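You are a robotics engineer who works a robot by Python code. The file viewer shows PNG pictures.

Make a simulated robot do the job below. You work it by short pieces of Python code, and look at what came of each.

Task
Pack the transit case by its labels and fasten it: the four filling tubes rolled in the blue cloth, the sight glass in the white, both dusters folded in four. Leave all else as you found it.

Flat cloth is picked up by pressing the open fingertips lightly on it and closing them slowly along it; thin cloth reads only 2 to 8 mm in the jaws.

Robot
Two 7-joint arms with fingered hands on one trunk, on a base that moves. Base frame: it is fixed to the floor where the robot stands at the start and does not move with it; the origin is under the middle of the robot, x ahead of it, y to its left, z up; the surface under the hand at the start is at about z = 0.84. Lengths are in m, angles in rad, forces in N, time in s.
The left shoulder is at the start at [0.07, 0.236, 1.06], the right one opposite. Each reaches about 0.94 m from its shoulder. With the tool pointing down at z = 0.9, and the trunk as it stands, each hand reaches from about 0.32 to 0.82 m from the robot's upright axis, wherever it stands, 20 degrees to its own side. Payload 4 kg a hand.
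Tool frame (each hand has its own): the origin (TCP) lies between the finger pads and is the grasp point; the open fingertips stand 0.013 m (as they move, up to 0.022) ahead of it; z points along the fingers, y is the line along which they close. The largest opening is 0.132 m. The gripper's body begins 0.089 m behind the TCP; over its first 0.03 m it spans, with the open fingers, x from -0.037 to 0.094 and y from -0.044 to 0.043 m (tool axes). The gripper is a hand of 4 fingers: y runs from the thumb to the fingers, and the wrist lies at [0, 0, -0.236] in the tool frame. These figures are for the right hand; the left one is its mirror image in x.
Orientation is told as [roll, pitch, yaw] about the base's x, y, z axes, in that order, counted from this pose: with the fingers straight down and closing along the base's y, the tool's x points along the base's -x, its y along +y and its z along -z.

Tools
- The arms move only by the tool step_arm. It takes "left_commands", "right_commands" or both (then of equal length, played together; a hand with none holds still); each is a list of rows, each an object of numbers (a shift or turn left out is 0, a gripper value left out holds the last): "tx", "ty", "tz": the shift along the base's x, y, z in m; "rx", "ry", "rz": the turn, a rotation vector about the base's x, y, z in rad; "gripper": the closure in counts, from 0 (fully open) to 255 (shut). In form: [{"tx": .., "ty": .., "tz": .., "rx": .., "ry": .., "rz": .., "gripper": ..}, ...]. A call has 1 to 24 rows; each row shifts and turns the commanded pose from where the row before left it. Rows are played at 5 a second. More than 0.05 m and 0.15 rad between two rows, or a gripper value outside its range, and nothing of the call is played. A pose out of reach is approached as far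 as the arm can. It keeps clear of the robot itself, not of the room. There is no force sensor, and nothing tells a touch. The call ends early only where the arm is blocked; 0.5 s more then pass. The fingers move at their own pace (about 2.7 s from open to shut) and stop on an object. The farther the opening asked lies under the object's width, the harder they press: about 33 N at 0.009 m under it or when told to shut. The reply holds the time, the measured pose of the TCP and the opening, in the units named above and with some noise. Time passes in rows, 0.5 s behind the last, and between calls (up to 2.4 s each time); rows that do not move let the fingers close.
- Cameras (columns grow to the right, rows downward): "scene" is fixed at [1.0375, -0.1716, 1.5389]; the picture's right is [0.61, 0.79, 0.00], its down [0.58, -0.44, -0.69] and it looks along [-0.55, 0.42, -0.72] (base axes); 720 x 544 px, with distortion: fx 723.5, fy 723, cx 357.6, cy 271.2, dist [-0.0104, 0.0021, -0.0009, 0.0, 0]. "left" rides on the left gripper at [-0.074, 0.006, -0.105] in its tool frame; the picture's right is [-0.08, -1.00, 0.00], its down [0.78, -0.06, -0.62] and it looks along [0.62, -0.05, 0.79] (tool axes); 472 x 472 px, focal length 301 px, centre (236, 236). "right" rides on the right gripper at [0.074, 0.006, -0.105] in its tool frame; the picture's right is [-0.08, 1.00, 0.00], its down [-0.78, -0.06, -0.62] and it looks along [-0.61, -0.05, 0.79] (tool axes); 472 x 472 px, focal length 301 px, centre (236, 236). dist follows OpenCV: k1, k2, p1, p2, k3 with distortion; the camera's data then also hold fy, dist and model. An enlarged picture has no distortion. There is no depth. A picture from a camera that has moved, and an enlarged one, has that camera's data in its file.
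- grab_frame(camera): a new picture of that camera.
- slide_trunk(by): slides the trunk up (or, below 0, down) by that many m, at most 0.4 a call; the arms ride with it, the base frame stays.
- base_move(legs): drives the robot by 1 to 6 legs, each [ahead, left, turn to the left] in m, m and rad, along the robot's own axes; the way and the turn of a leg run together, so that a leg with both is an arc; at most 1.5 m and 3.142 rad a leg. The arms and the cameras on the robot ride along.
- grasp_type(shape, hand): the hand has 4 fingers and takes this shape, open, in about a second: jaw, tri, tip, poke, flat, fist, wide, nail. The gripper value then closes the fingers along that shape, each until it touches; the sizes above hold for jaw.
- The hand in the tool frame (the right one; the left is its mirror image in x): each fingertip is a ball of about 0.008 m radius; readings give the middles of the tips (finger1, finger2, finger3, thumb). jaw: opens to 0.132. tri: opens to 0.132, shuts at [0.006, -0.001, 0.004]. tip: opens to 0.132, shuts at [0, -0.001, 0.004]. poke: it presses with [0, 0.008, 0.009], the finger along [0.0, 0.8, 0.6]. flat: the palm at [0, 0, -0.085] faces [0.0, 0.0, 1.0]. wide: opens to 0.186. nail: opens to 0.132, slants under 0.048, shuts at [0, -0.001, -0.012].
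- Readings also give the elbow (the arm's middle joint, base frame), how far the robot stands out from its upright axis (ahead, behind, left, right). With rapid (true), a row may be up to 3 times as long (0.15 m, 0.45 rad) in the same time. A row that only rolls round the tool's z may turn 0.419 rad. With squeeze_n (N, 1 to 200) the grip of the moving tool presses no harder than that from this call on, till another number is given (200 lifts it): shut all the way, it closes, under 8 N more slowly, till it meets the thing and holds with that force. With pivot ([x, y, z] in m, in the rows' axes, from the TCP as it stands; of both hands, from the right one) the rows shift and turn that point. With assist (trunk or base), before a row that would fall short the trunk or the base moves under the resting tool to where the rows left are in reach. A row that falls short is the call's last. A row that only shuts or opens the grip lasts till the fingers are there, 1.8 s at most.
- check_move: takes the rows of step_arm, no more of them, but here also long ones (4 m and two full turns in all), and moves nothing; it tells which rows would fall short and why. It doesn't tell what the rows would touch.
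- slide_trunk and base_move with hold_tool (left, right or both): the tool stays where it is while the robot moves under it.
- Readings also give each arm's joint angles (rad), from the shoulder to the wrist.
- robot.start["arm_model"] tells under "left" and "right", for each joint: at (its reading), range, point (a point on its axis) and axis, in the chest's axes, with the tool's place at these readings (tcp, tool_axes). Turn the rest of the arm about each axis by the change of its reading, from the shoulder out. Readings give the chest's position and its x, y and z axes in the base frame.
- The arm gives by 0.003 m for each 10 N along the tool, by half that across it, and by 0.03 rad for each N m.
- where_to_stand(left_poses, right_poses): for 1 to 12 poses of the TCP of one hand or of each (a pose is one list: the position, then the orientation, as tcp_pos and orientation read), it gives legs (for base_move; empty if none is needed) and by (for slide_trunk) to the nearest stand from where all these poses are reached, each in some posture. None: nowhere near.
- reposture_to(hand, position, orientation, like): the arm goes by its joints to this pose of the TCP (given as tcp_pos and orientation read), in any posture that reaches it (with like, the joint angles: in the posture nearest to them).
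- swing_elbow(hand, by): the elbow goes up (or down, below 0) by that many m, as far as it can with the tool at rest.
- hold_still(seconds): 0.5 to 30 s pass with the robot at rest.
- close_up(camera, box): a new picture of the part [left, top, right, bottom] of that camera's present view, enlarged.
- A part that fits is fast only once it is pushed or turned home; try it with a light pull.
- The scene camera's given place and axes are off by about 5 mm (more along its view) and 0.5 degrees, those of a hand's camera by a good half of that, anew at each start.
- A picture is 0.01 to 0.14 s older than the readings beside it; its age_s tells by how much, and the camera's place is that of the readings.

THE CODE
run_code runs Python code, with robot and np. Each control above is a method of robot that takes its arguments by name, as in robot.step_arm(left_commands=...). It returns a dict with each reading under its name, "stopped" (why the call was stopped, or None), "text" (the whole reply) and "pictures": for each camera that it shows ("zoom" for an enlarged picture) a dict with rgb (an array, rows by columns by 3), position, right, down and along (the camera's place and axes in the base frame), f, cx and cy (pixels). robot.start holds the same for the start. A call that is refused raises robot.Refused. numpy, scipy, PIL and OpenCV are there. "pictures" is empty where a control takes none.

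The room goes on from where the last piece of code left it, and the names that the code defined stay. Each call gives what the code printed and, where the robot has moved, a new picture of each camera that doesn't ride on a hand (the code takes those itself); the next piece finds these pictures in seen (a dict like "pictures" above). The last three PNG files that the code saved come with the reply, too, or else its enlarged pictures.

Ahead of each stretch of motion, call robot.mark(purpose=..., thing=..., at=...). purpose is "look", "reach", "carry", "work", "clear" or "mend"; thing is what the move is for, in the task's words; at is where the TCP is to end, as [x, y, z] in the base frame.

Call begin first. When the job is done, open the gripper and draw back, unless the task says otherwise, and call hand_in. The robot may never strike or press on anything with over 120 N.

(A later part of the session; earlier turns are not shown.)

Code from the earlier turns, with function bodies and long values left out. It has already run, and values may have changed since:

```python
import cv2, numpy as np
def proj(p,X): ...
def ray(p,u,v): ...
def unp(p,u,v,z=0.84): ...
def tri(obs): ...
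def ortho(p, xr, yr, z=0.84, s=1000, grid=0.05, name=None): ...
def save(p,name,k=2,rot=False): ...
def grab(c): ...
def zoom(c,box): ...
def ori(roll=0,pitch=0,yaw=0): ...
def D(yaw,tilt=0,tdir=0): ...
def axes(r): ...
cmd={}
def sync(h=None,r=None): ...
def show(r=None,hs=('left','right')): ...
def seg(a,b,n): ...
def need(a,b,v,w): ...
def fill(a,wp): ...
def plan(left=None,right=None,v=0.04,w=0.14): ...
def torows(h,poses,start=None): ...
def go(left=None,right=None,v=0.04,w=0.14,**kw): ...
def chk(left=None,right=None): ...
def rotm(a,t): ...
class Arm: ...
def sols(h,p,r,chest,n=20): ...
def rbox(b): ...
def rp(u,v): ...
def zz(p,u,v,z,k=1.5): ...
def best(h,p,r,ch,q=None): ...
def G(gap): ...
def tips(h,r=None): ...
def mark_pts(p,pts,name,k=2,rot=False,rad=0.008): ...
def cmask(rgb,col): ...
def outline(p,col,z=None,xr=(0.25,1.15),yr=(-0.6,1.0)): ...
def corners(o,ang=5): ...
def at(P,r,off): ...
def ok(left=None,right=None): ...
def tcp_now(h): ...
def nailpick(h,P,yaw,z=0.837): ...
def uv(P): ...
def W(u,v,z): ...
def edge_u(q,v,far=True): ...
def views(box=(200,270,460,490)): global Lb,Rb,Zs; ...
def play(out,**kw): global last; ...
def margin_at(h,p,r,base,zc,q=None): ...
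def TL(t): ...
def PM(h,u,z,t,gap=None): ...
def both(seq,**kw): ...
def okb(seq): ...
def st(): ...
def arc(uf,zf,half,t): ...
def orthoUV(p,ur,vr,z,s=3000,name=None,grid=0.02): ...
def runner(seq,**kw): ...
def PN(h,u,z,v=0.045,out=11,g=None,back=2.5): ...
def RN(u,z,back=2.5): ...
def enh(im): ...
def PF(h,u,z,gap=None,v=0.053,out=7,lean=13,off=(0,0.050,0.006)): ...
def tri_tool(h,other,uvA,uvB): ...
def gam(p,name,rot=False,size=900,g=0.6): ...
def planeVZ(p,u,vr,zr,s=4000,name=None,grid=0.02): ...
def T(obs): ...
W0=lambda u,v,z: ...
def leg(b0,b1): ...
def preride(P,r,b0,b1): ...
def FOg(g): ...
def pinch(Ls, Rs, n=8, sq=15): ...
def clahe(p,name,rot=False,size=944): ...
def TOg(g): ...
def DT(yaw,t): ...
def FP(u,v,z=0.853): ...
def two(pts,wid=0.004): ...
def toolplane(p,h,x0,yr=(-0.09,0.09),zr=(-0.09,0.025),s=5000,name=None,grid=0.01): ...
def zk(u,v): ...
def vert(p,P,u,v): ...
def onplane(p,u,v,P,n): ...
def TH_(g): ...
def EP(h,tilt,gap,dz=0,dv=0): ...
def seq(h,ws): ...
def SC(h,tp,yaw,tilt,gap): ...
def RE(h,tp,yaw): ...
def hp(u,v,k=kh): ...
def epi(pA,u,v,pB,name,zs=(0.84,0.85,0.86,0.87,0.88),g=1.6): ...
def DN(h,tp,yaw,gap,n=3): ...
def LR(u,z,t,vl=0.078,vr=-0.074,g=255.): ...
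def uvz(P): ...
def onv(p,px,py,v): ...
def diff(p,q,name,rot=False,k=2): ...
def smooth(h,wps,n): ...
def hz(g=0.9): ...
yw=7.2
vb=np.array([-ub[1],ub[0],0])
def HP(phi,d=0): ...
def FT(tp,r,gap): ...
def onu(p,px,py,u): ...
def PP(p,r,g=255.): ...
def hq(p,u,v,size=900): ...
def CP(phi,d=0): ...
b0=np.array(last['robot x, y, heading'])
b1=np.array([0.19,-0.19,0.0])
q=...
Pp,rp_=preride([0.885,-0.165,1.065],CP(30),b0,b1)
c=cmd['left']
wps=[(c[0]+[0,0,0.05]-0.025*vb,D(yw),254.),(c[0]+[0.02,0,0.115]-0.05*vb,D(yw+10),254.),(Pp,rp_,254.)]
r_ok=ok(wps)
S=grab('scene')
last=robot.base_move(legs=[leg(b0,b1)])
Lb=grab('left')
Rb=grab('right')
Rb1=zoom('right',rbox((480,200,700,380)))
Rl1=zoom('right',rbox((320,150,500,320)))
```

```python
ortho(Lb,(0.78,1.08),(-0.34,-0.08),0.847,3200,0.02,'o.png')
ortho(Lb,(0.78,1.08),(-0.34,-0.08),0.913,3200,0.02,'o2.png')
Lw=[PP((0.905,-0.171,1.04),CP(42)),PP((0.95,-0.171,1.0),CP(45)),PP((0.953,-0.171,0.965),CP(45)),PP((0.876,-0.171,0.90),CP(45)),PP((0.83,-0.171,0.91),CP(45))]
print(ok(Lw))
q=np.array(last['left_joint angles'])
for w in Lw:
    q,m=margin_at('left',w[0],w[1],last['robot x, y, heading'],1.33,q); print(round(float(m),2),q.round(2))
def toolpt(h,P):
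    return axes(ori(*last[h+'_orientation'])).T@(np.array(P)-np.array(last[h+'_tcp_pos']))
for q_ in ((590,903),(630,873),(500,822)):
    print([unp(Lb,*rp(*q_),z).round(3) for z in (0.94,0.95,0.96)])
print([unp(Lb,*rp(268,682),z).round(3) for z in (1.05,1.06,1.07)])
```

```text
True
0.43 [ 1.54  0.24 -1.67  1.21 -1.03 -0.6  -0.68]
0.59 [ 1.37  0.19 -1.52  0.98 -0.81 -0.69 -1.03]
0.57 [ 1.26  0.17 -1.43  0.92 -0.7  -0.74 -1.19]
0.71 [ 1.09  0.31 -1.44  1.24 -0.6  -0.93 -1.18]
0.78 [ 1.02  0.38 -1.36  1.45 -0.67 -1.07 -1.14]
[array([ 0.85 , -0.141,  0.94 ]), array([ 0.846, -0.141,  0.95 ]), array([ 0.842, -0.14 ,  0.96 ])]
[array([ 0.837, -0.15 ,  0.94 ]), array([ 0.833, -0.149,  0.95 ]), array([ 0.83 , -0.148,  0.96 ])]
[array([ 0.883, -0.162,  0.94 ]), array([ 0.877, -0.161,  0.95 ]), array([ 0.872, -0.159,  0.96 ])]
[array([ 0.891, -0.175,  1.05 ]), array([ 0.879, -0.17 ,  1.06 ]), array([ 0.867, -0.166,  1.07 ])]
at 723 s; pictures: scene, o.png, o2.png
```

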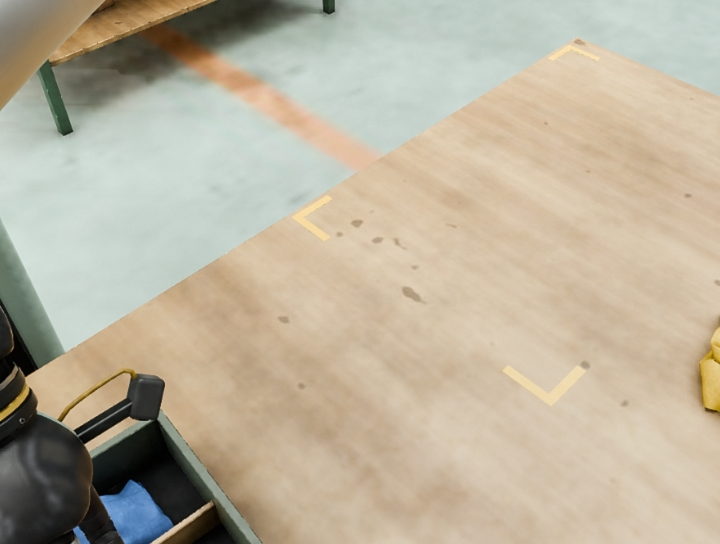

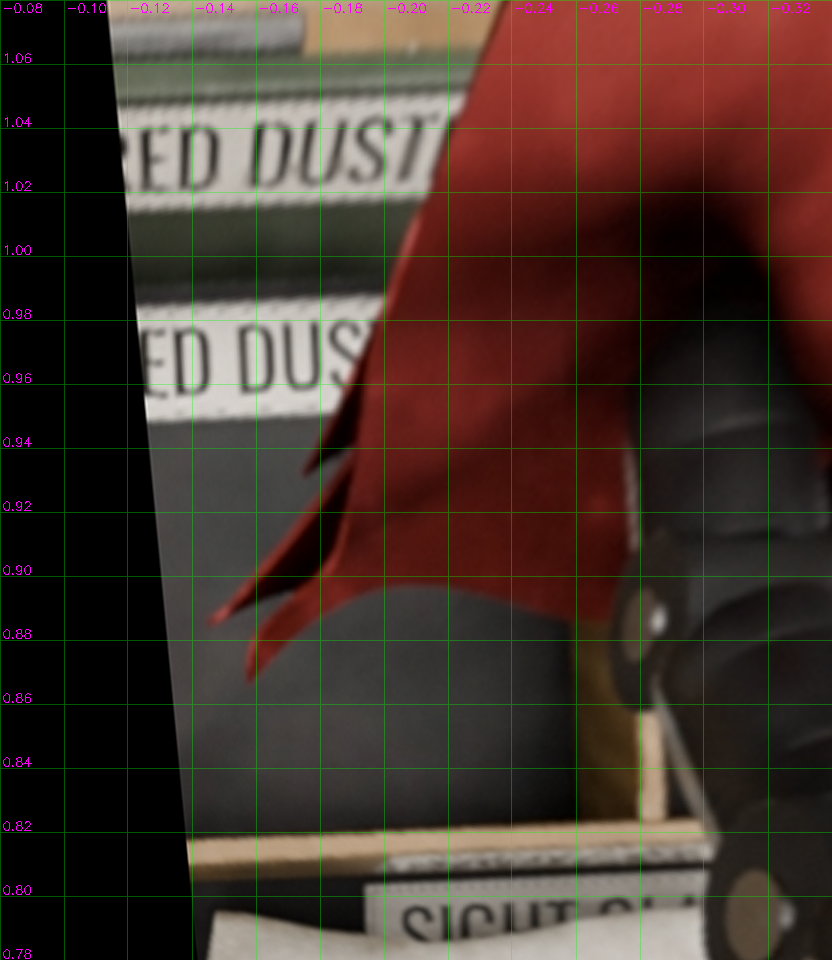

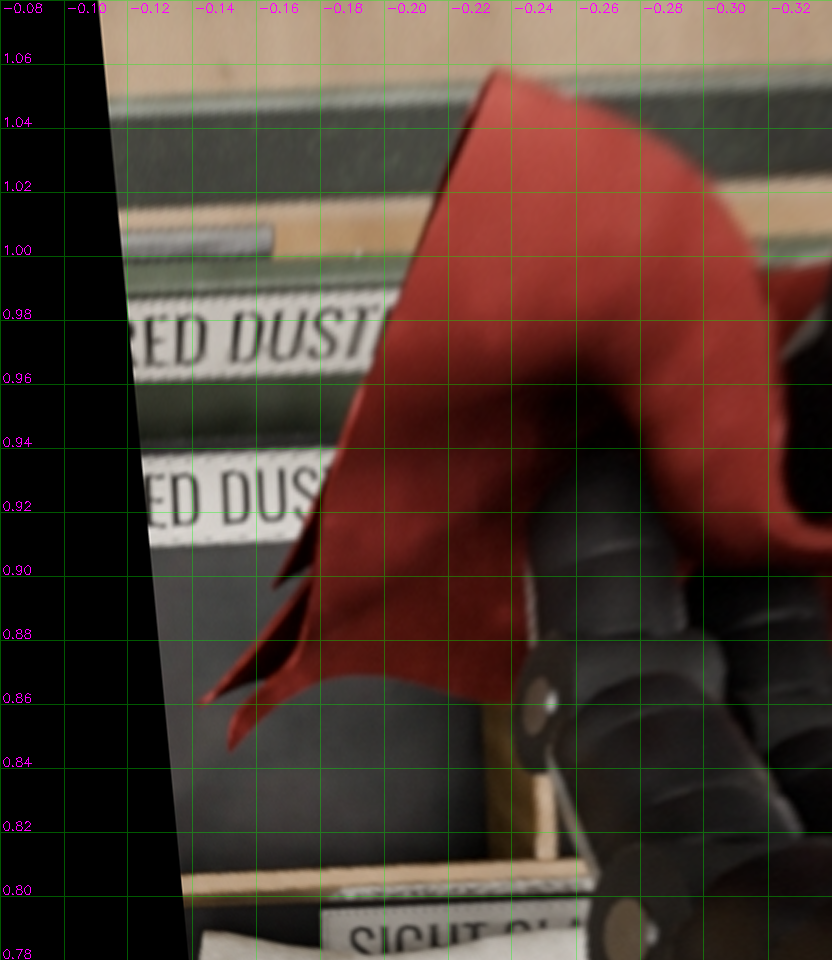

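```python
Lw=[PP((0.905,-0.176,1.05),CP(30),254.),PP((0.925,-0.174,1.0),CP(30),254.),PP((0.935,-0.173,0.968),CP(32),254.)]
r_ok=ok(Lw); print(r_ok); assert r_ok is True
robot.mark(purpose='carry',thing='red duster',at=[0.876,-0.173,0.903])
play({'left':smooth('left',Lw,10)}); show(hs=('left',))
Lb=grab('left'); save(Lb,'l.png',rot=True); Rb=grab('right'); gam(zoom('right',rbox((744,0,944,300))),'r.png',True,size=700,g=0.8)
```

```text
True
t 725.6 stopped None
  left [ 0.9335 -0.1743  0.9722] [-31.8   0.1  92.4] gap 0.0041 err [ 0.0006 -0.0012  0.0008] q [1.564, 0.044, -1.951, 0.812, -0.925, -0.178, -0.689]
at 726 s; pictures: scene, l.png, r.png
```

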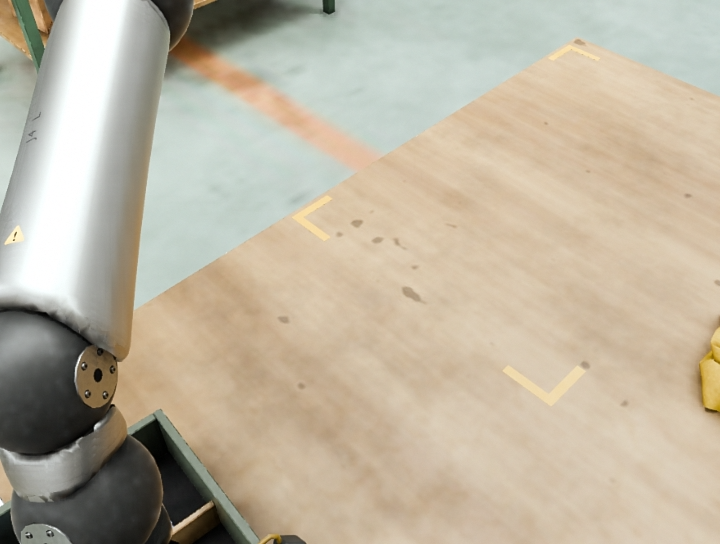

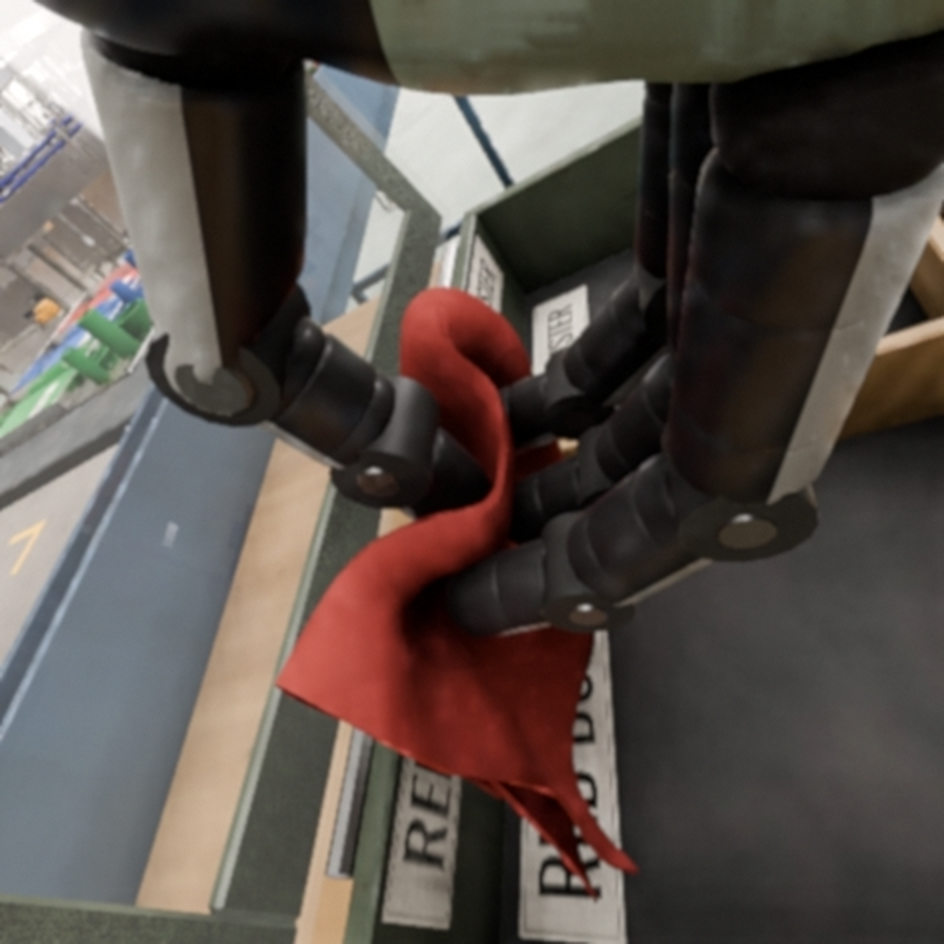

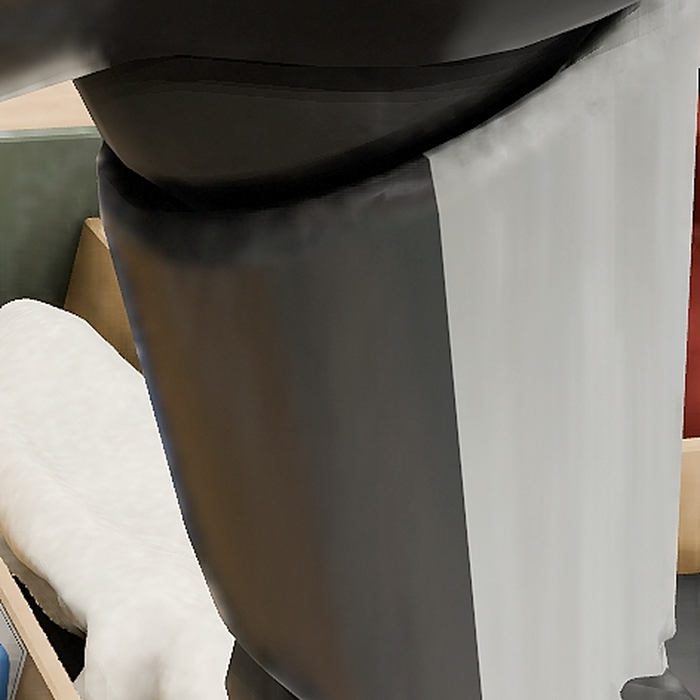

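```python
Ls=[(PP((0.955,-0.173,0.966),CP(40),254.),3),(PP((0.951,-0.173,0.953),CP(42),254.),2),(PP((0.925,-0.174,0.935),CP(44),254.),3),(PP((0.905,-0.175,0.92),CP(45),254.),3)]
r_ok=ok([w for w,n in Ls]); print(r_ok); assert r_ok is True
play({'left':seq('left',Ls)}); show(hs=('left',))
Lb=grab('left'); save(Lb,'l.png',rot=True)
ortho(Lb,(0.80,1.02),(-0.30,-0.06),0.852,3800,0.02,'o.png')
```

```text
True
t 728.6 stopped None
  left [ 0.9019 -0.175   0.9226] [-45.   -0.2  92.6] gap 0.0019 err [-0.0003  0.0001 -0.0002] q [1.506, 0.157, -2.063, 1.169, -0.703, -0.574, -0.539]
at 729 s; pictures: scene, l.png, o.png
```

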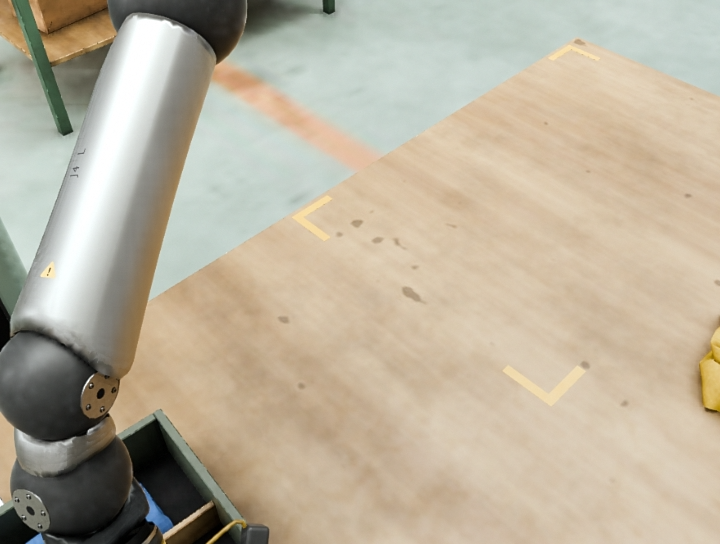

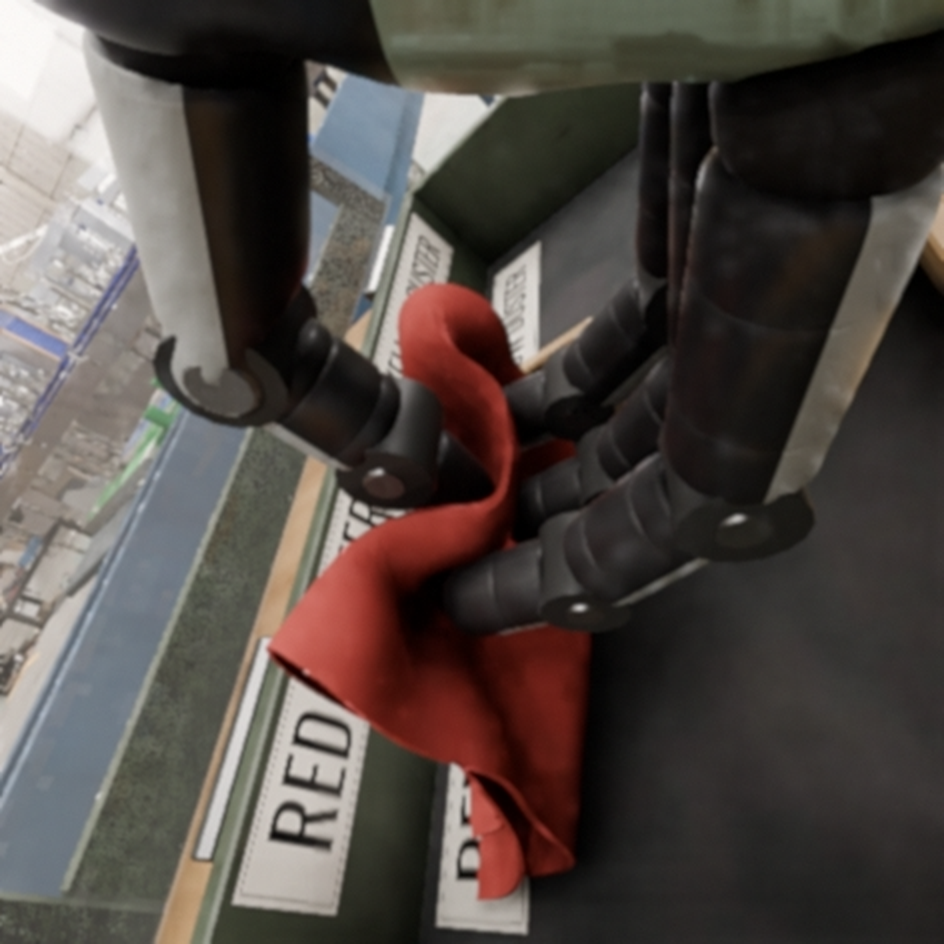

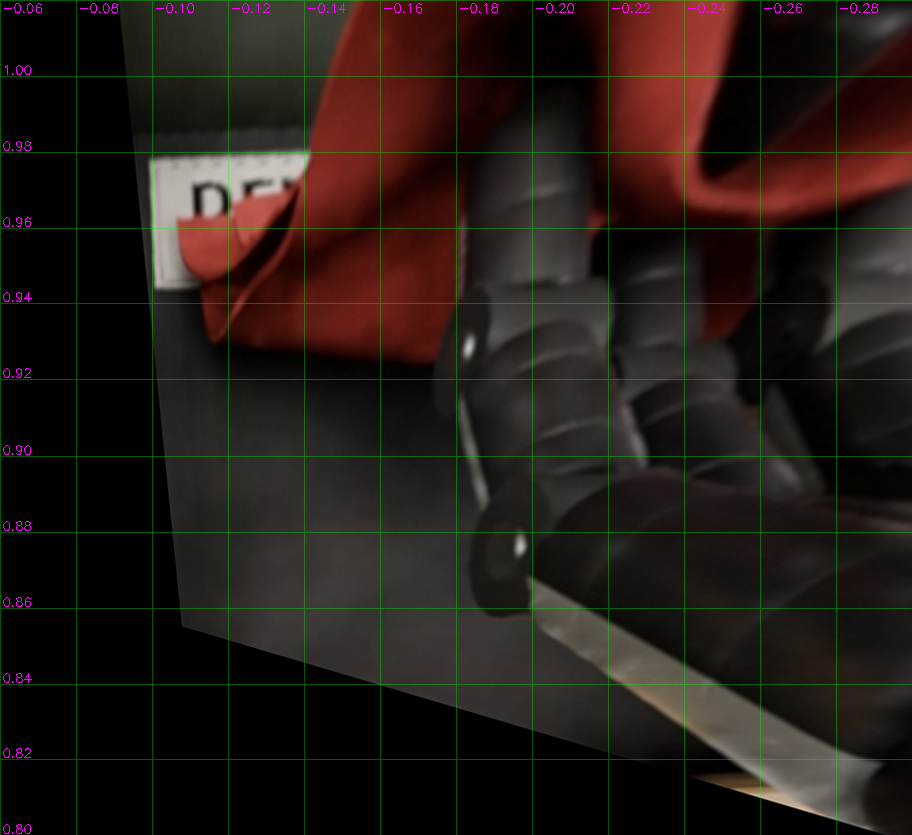

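```python
e=PP((0.872,-0.176,0.90),CP(45),254.)
ft=e[0]+axes(e[1])@np.array([0,0.009,0.005]); print(ft)
Ls=[(e,4),(FT(ft,CP(45),0.03),5),(FT(ft+[-0.02,-0.001,0.004],CP(45),0.035),2),(FT(ft+[-0.055,-0.002,0.012],CP(42),0.04),4)]
r_ok=ok([w for w,n in Ls]); print(r_ok); assert r_ok is True
play({'left':seq('left',Ls[:1])})
robot.mark(purpose='clear',thing='red duster',at=list(map(float,Ls[-1][0][0])))
play({'left':seq('left',Ls[1:])}); show(hs=('left',))
Lb=grab('left'); save(Lb,'l.png',rot=True)
```

```text
[ 0.8663 -0.1762  0.8929]
True
t 732.8 stopped None
  left [ 0.8296 -0.1759  0.9269] [-42.2   0.   92.4] gap 0.0373 err [ 0.0008  0.0016 -0.0005] q [1.524, 0.251, -1.998, 1.461, -0.867, -0.7, -0.389]
at 733 s; pictures: scene, l.png
```

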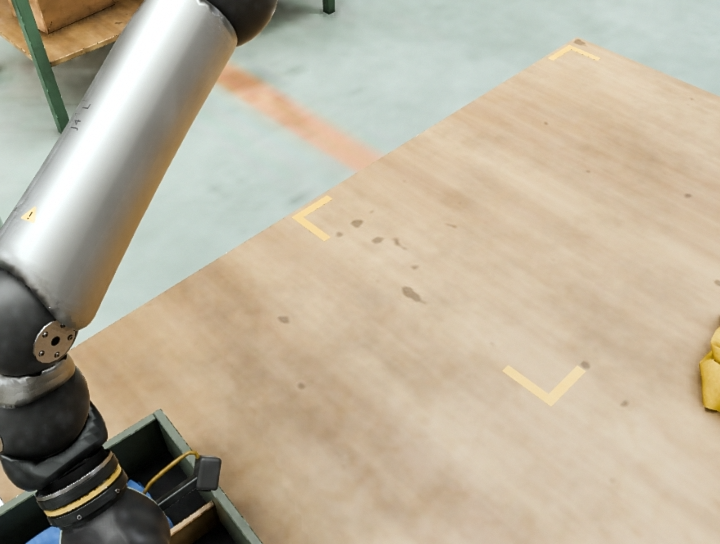

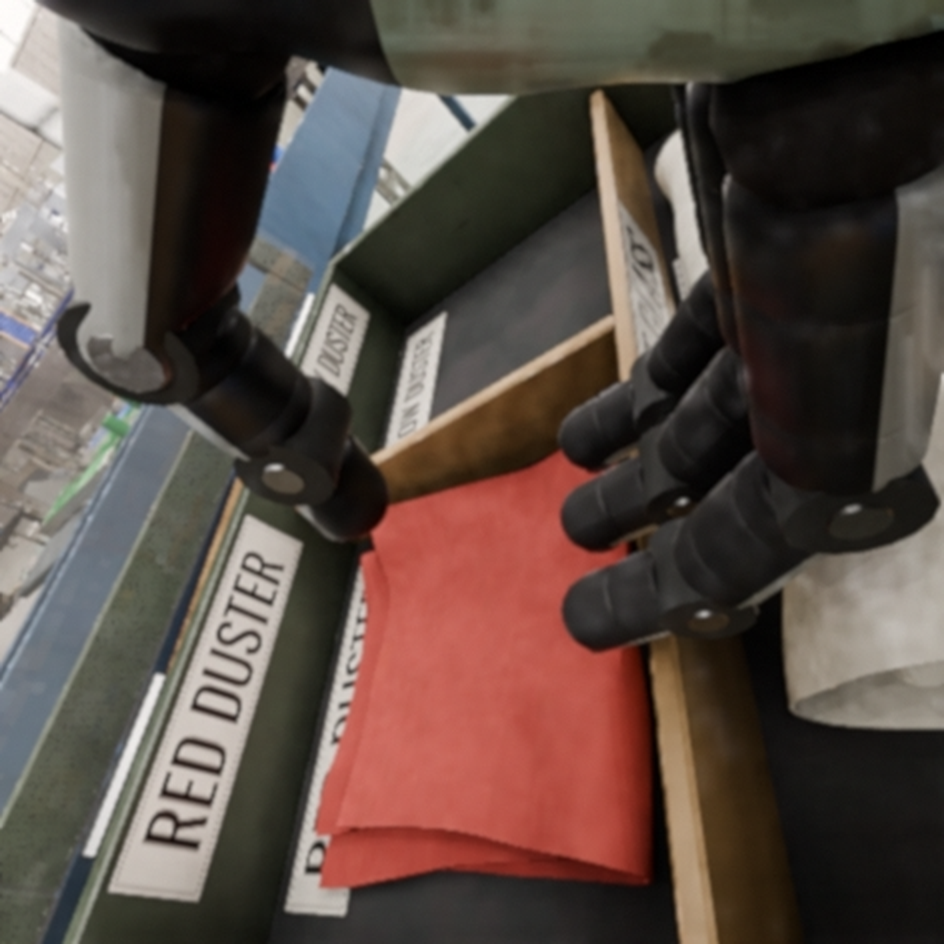

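```python
Lred2=Lb
S0=robot.start['pictures']['scene']; save(S0,'s.png')
ortho(S0,(0.30,0.80),(-0.15,0.55),0.848,1600,0.05,'o.png')
ortho(Lb,(0.80,1.02),(-0.30,-0.06),0.852,3000,0.02,'o2.png')
```

```text
at 733 s; pictures: s.png, o.png, o2.png
```

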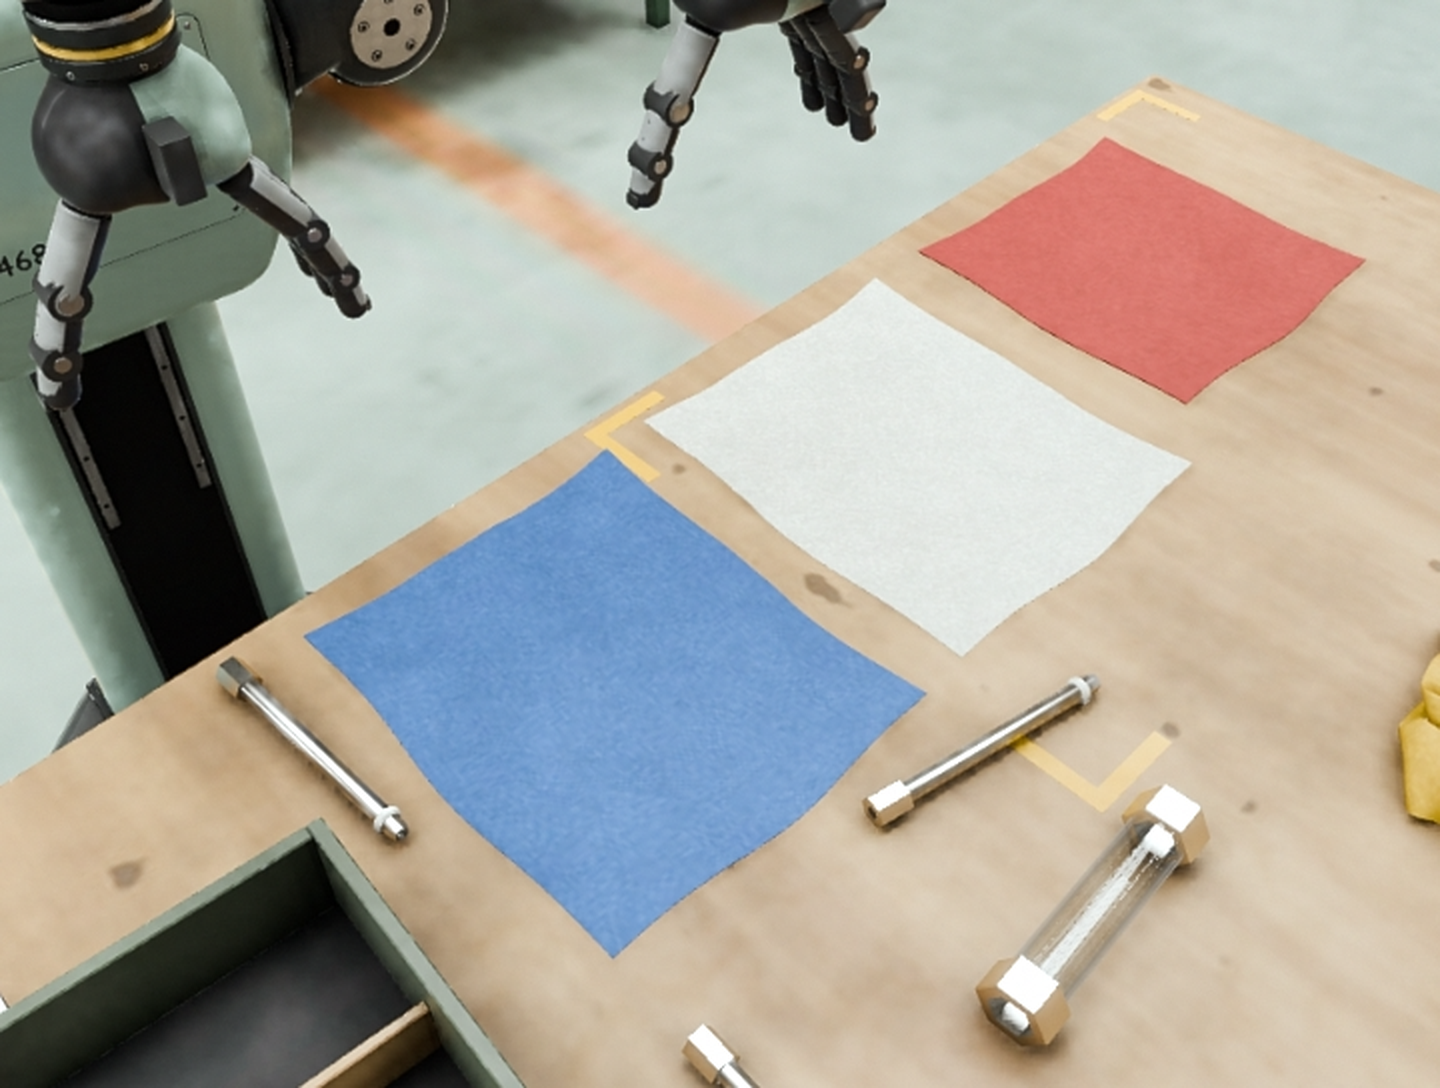

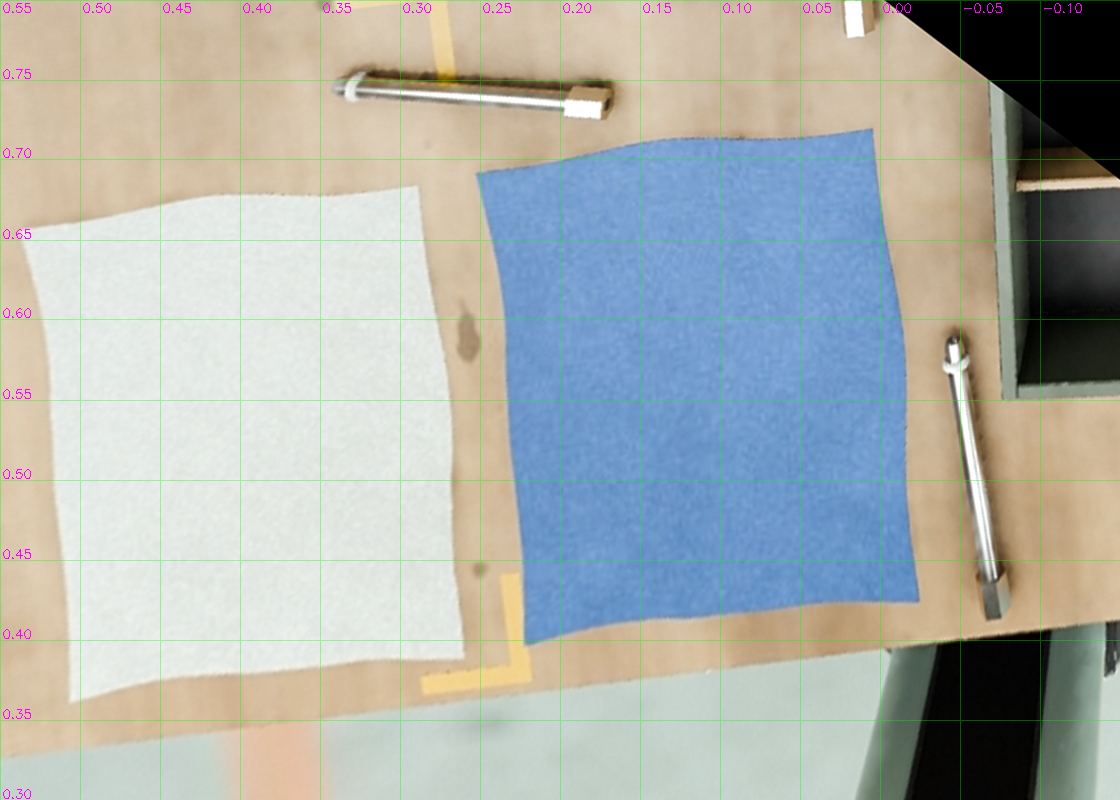

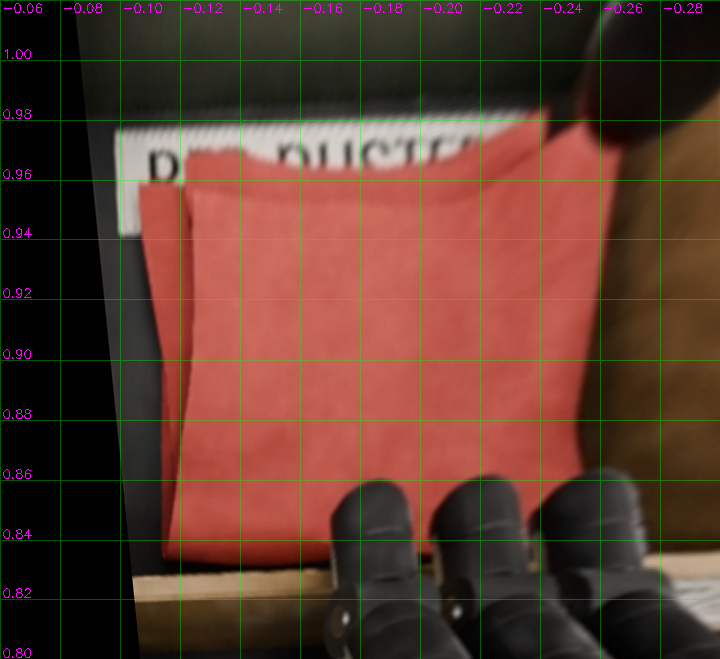

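```python
Lw=[(np.array([0.80,-0.15,0.975]),CP(28),G(0.06)),(np.array([0.70,0.0,1.0]),CP(0),G(0.08))]
Rw=[(np.array([0.64,-0.46,0.99]),D(50,15,92),G(0.07)),SC('right',np.array([0.69,-0.385,0.925]),2.5,33,0.08)]
r_ok=ok(Lw+[Lw[-1]]*2,Rw+[SC('right',np.array([0.695,-0.365,0.86]),2.5,33,0.08),SC('right',np.array([0.695,-0.325,0.86]),2.5,33,0.08)]); print(r_ok); assert r_ok is True
robot.mark(purpose='mend',thing='filling tubes in the blue cloth',at=list(map(float,Rw[-1][0])))
play({'left':smooth('left',Lw,21),'right':smooth('right',Rw,21)}); show(); print(tips('right').round(4))
Zs=zoom('scene',(0,400,200,544)); save(Zs,'z.png',k=1.5)
Lb=grab('left'); save(Lb,'l.png',rot=True); Rb=grab('right'); save(Rb,'r.png',rot=True)
```

```text
True
t 738.1 stopped None
  left [ 0.7007 -0.0012  0.9999] [ 0.1  0.1 92.3] gap 0.08 err [ 0.0007 -0.0012 -0.0001] q [1.836, 0.63, -2.03, 1.625, -1.255, 0.195, -0.538]
  right [ 0.6877 -0.3438  0.9558] [33.2 -0.1  2.4] gap 0.0791 err [-0.0006  0.0017  0.0007] q [1.435, 0.761, -1.689, 1.581, -0.949, 0.311, 0.801]
[[ 0.6623 -0.3016  0.9779]
 [ 0.6863 -0.3014  0.9778]
 [ 0.7087 -0.3001  0.9775]
 [ 0.6895 -0.3828  0.9255]]
at 738 s; pictures: scene, z.png, l.png, r.png
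```

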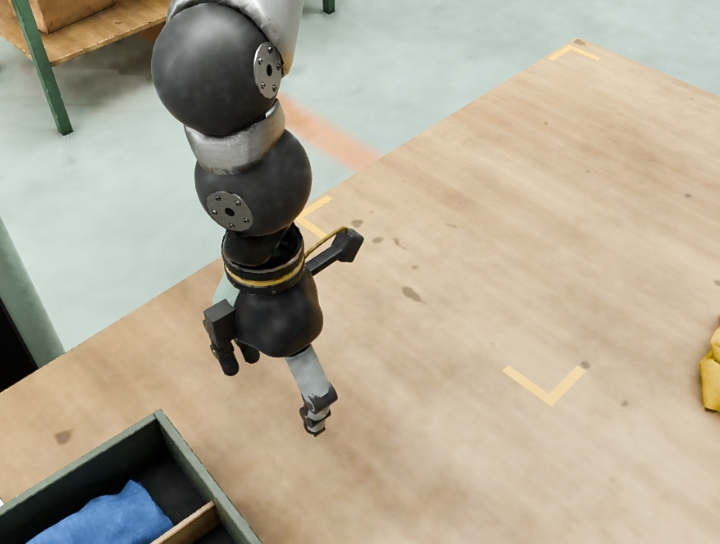

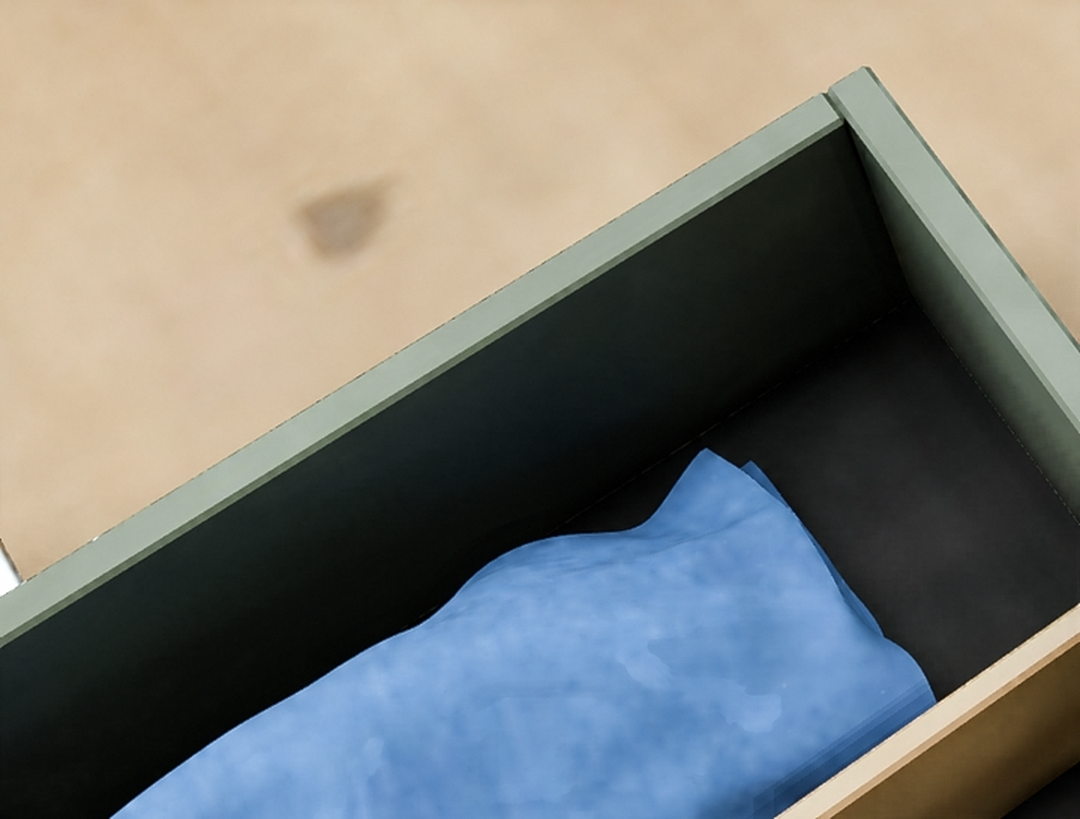

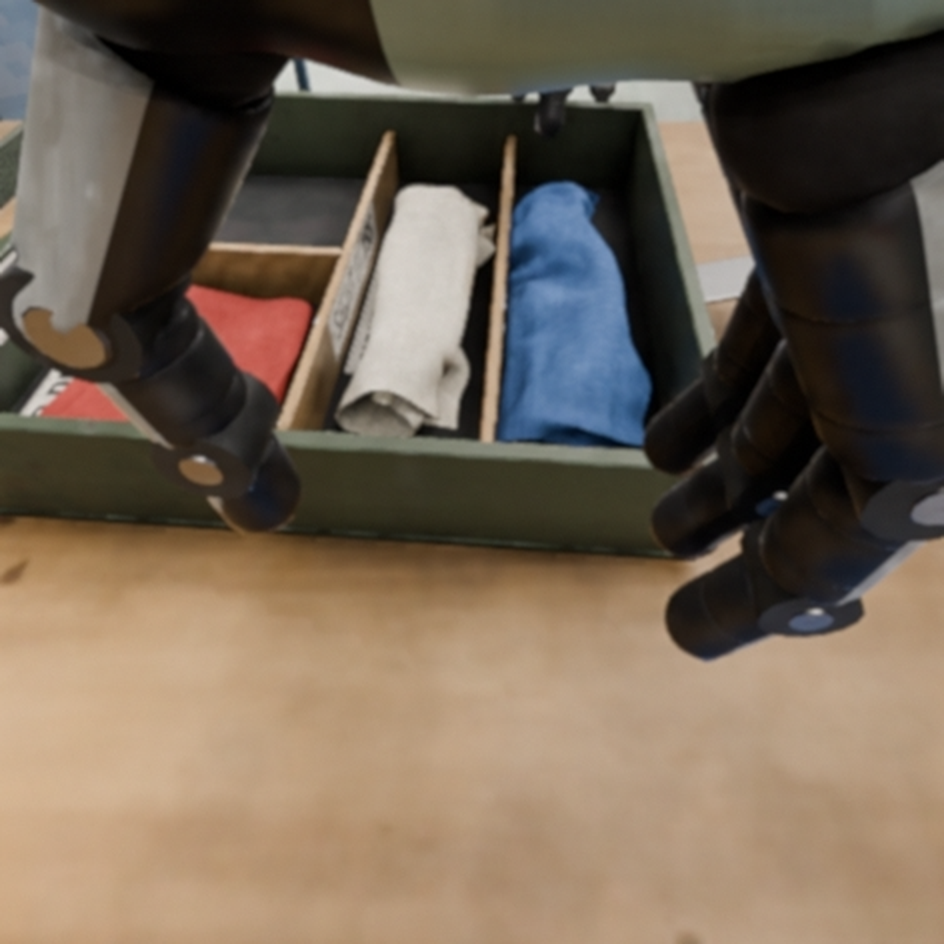

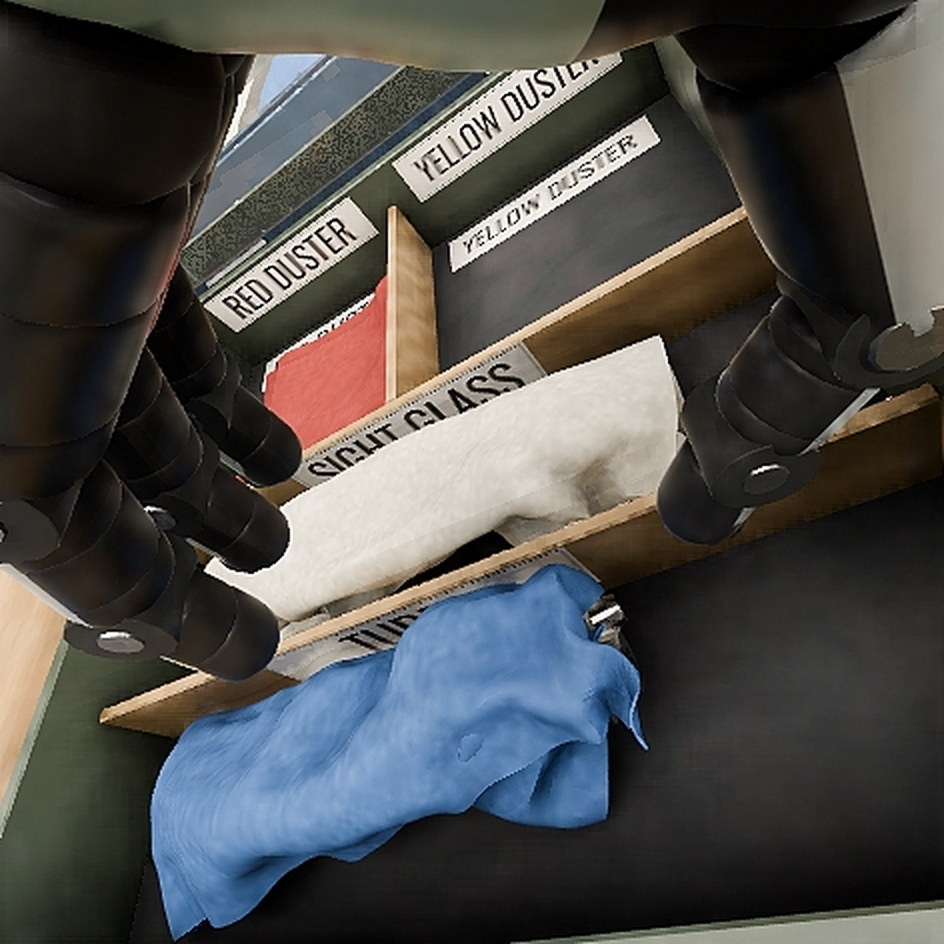

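```python
Rb2=zoom('right',rbox((510,540,710,840))); gam(Rb2,'r.png',True,size=800,g=0.7)
print('top corner');T([(Rb1,*hq(Rb1,317,550,1000)),(Rb,*rp(646,749))])
print('bottom corner');T([(Rb1,*hq(Rb1,187,660,1000)),(Rb,*rp(607,820))])
print('tip C');T([(Rb1,*hq(Rb1,675,700,1000)),(Rb,*rp(620,612))])
print('hex B',[unp(Rb1,*hq(Rb1,517,622,1000),z).round(4) for z in (0.858,0.864,0.87)])
print('label corner',unp(Rb1,*hq(Rb1,452,738,1000),0.8475).round(4),unp(Rb1,*hq(Rb1,705,718,1000),0.8475).round(4))
ortho(Rb,(0.60,0.74),(-0.38,-0.08),0.865,3600,0.02,'o.png')
gam(zoom('left',rbox((300,340,500,470))),'l.png',True,size=800,g=0.7)
```

```text
top corner
[ 0.6498 -0.3525  0.8906] [ 0.2155 -1.3413] [0.0009 0.0009]
bottom corner
[ 0.6403 -0.3253  0.8542] [ 0.2095 -1.3132] [0.0011 0.0011]
tip C
[ 0.701  -0.3419  0.8561] [ 0.2677 -1.3372] [0.0017 0.0017]
hex B [array([ 0.6851, -0.326 ,  0.858 ]), array([ 0.6825, -0.3337,  0.864 ]), array([ 0.68  , -0.3413,  0.87  ])]
label corner [ 0.6759 -0.3361  0.8475] [ 0.7104 -0.3349  0.8475]
at 738 s; pictures: r.png, o.png, l.png
```

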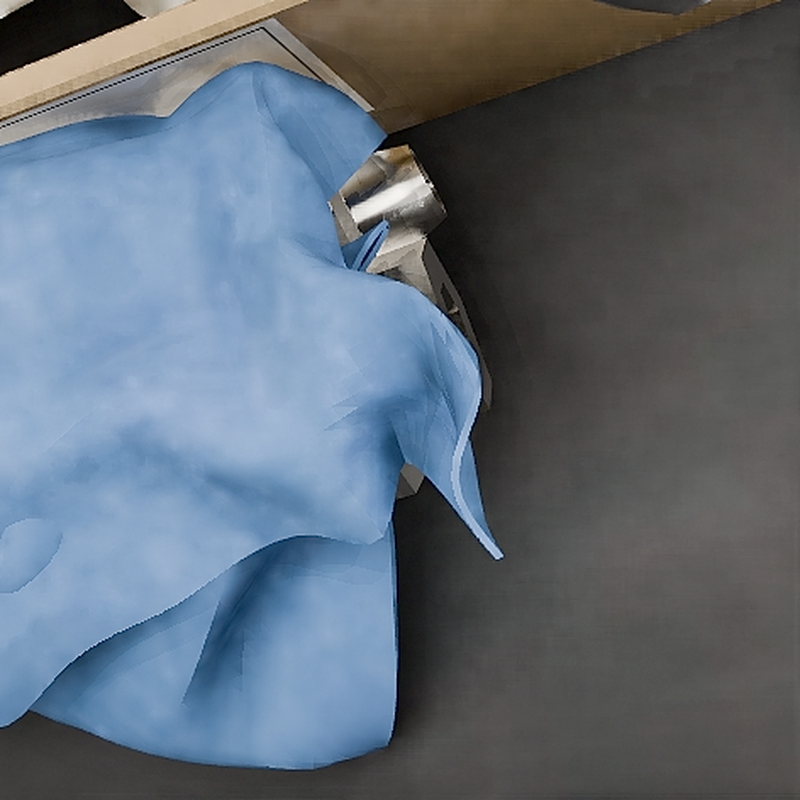

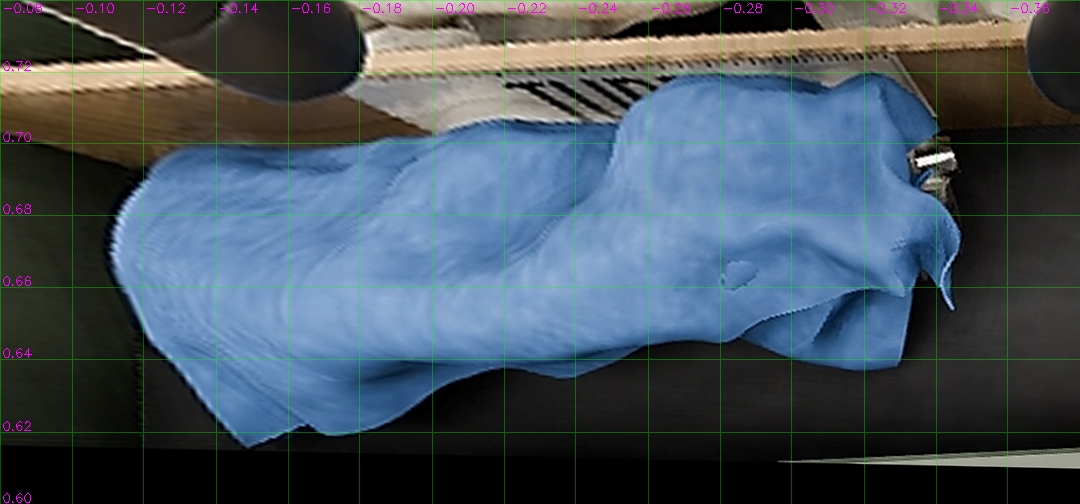

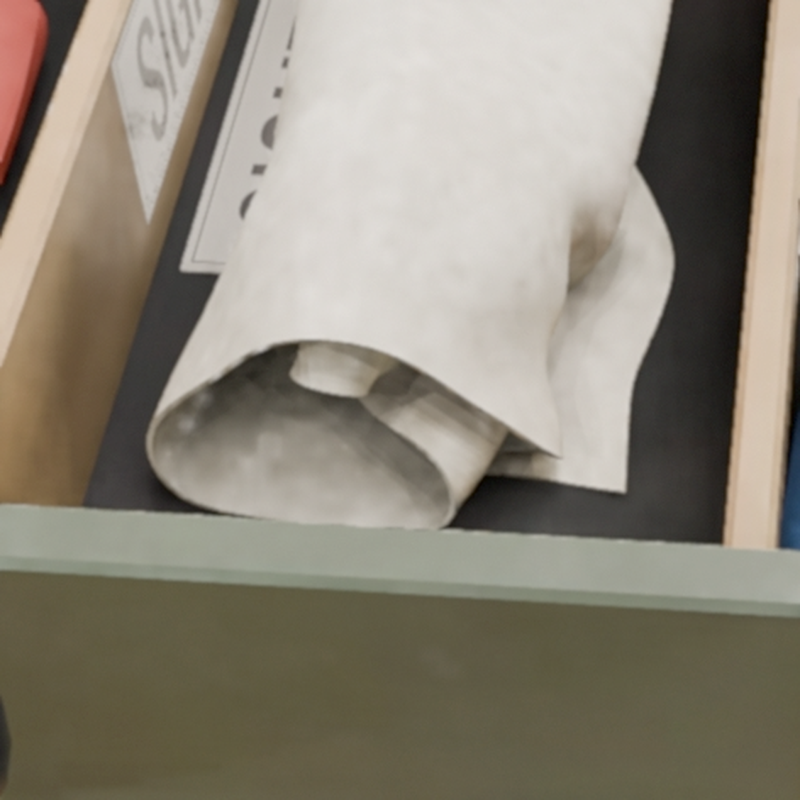

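```python
TH=lambda x,y,z: SC('right',np.array([x,y,z]),2.5,35,0.08)
robot.mark(purpose='mend',thing='filling tubes in the blue cloth',at=list(map(float,TH(0.692,-0.33,0.860)[0])))
Z0=zoom('scene',(0,400,200,544))
play({'right':seq('right',[(TH(0.694,-0.37,0.885),2),(TH(0.694,-0.362,0.860),2),(TH(0.693,-0.331,0.860),6)])}); show(hs=('right',)); print(tips('right').round(4))
Zs=zoom('scene',(0,400,200,544)); diff(Z0,Zs,'d.png',k=1.2)
Rb=grab('right'); save(Rb,'r.png',rot=True)
```

```text
t 740.4 stopped None
  right [ 0.6921 -0.294   0.8923] [34.8 -0.1  2.4] gap 0.0791 err [ 0.0008 -0.0014  0.0009] q [1.319, 0.621, -1.721, 1.456, -0.826, 0.269, 0.784]
[[ 0.6667 -0.2524  0.9156]
 [ 0.6907 -0.2522  0.9155]
 [ 0.7132 -0.2509  0.9152]
 [ 0.6937 -0.3327  0.8597]]
at 741 s; pictures: scene, d.png, r.png
```

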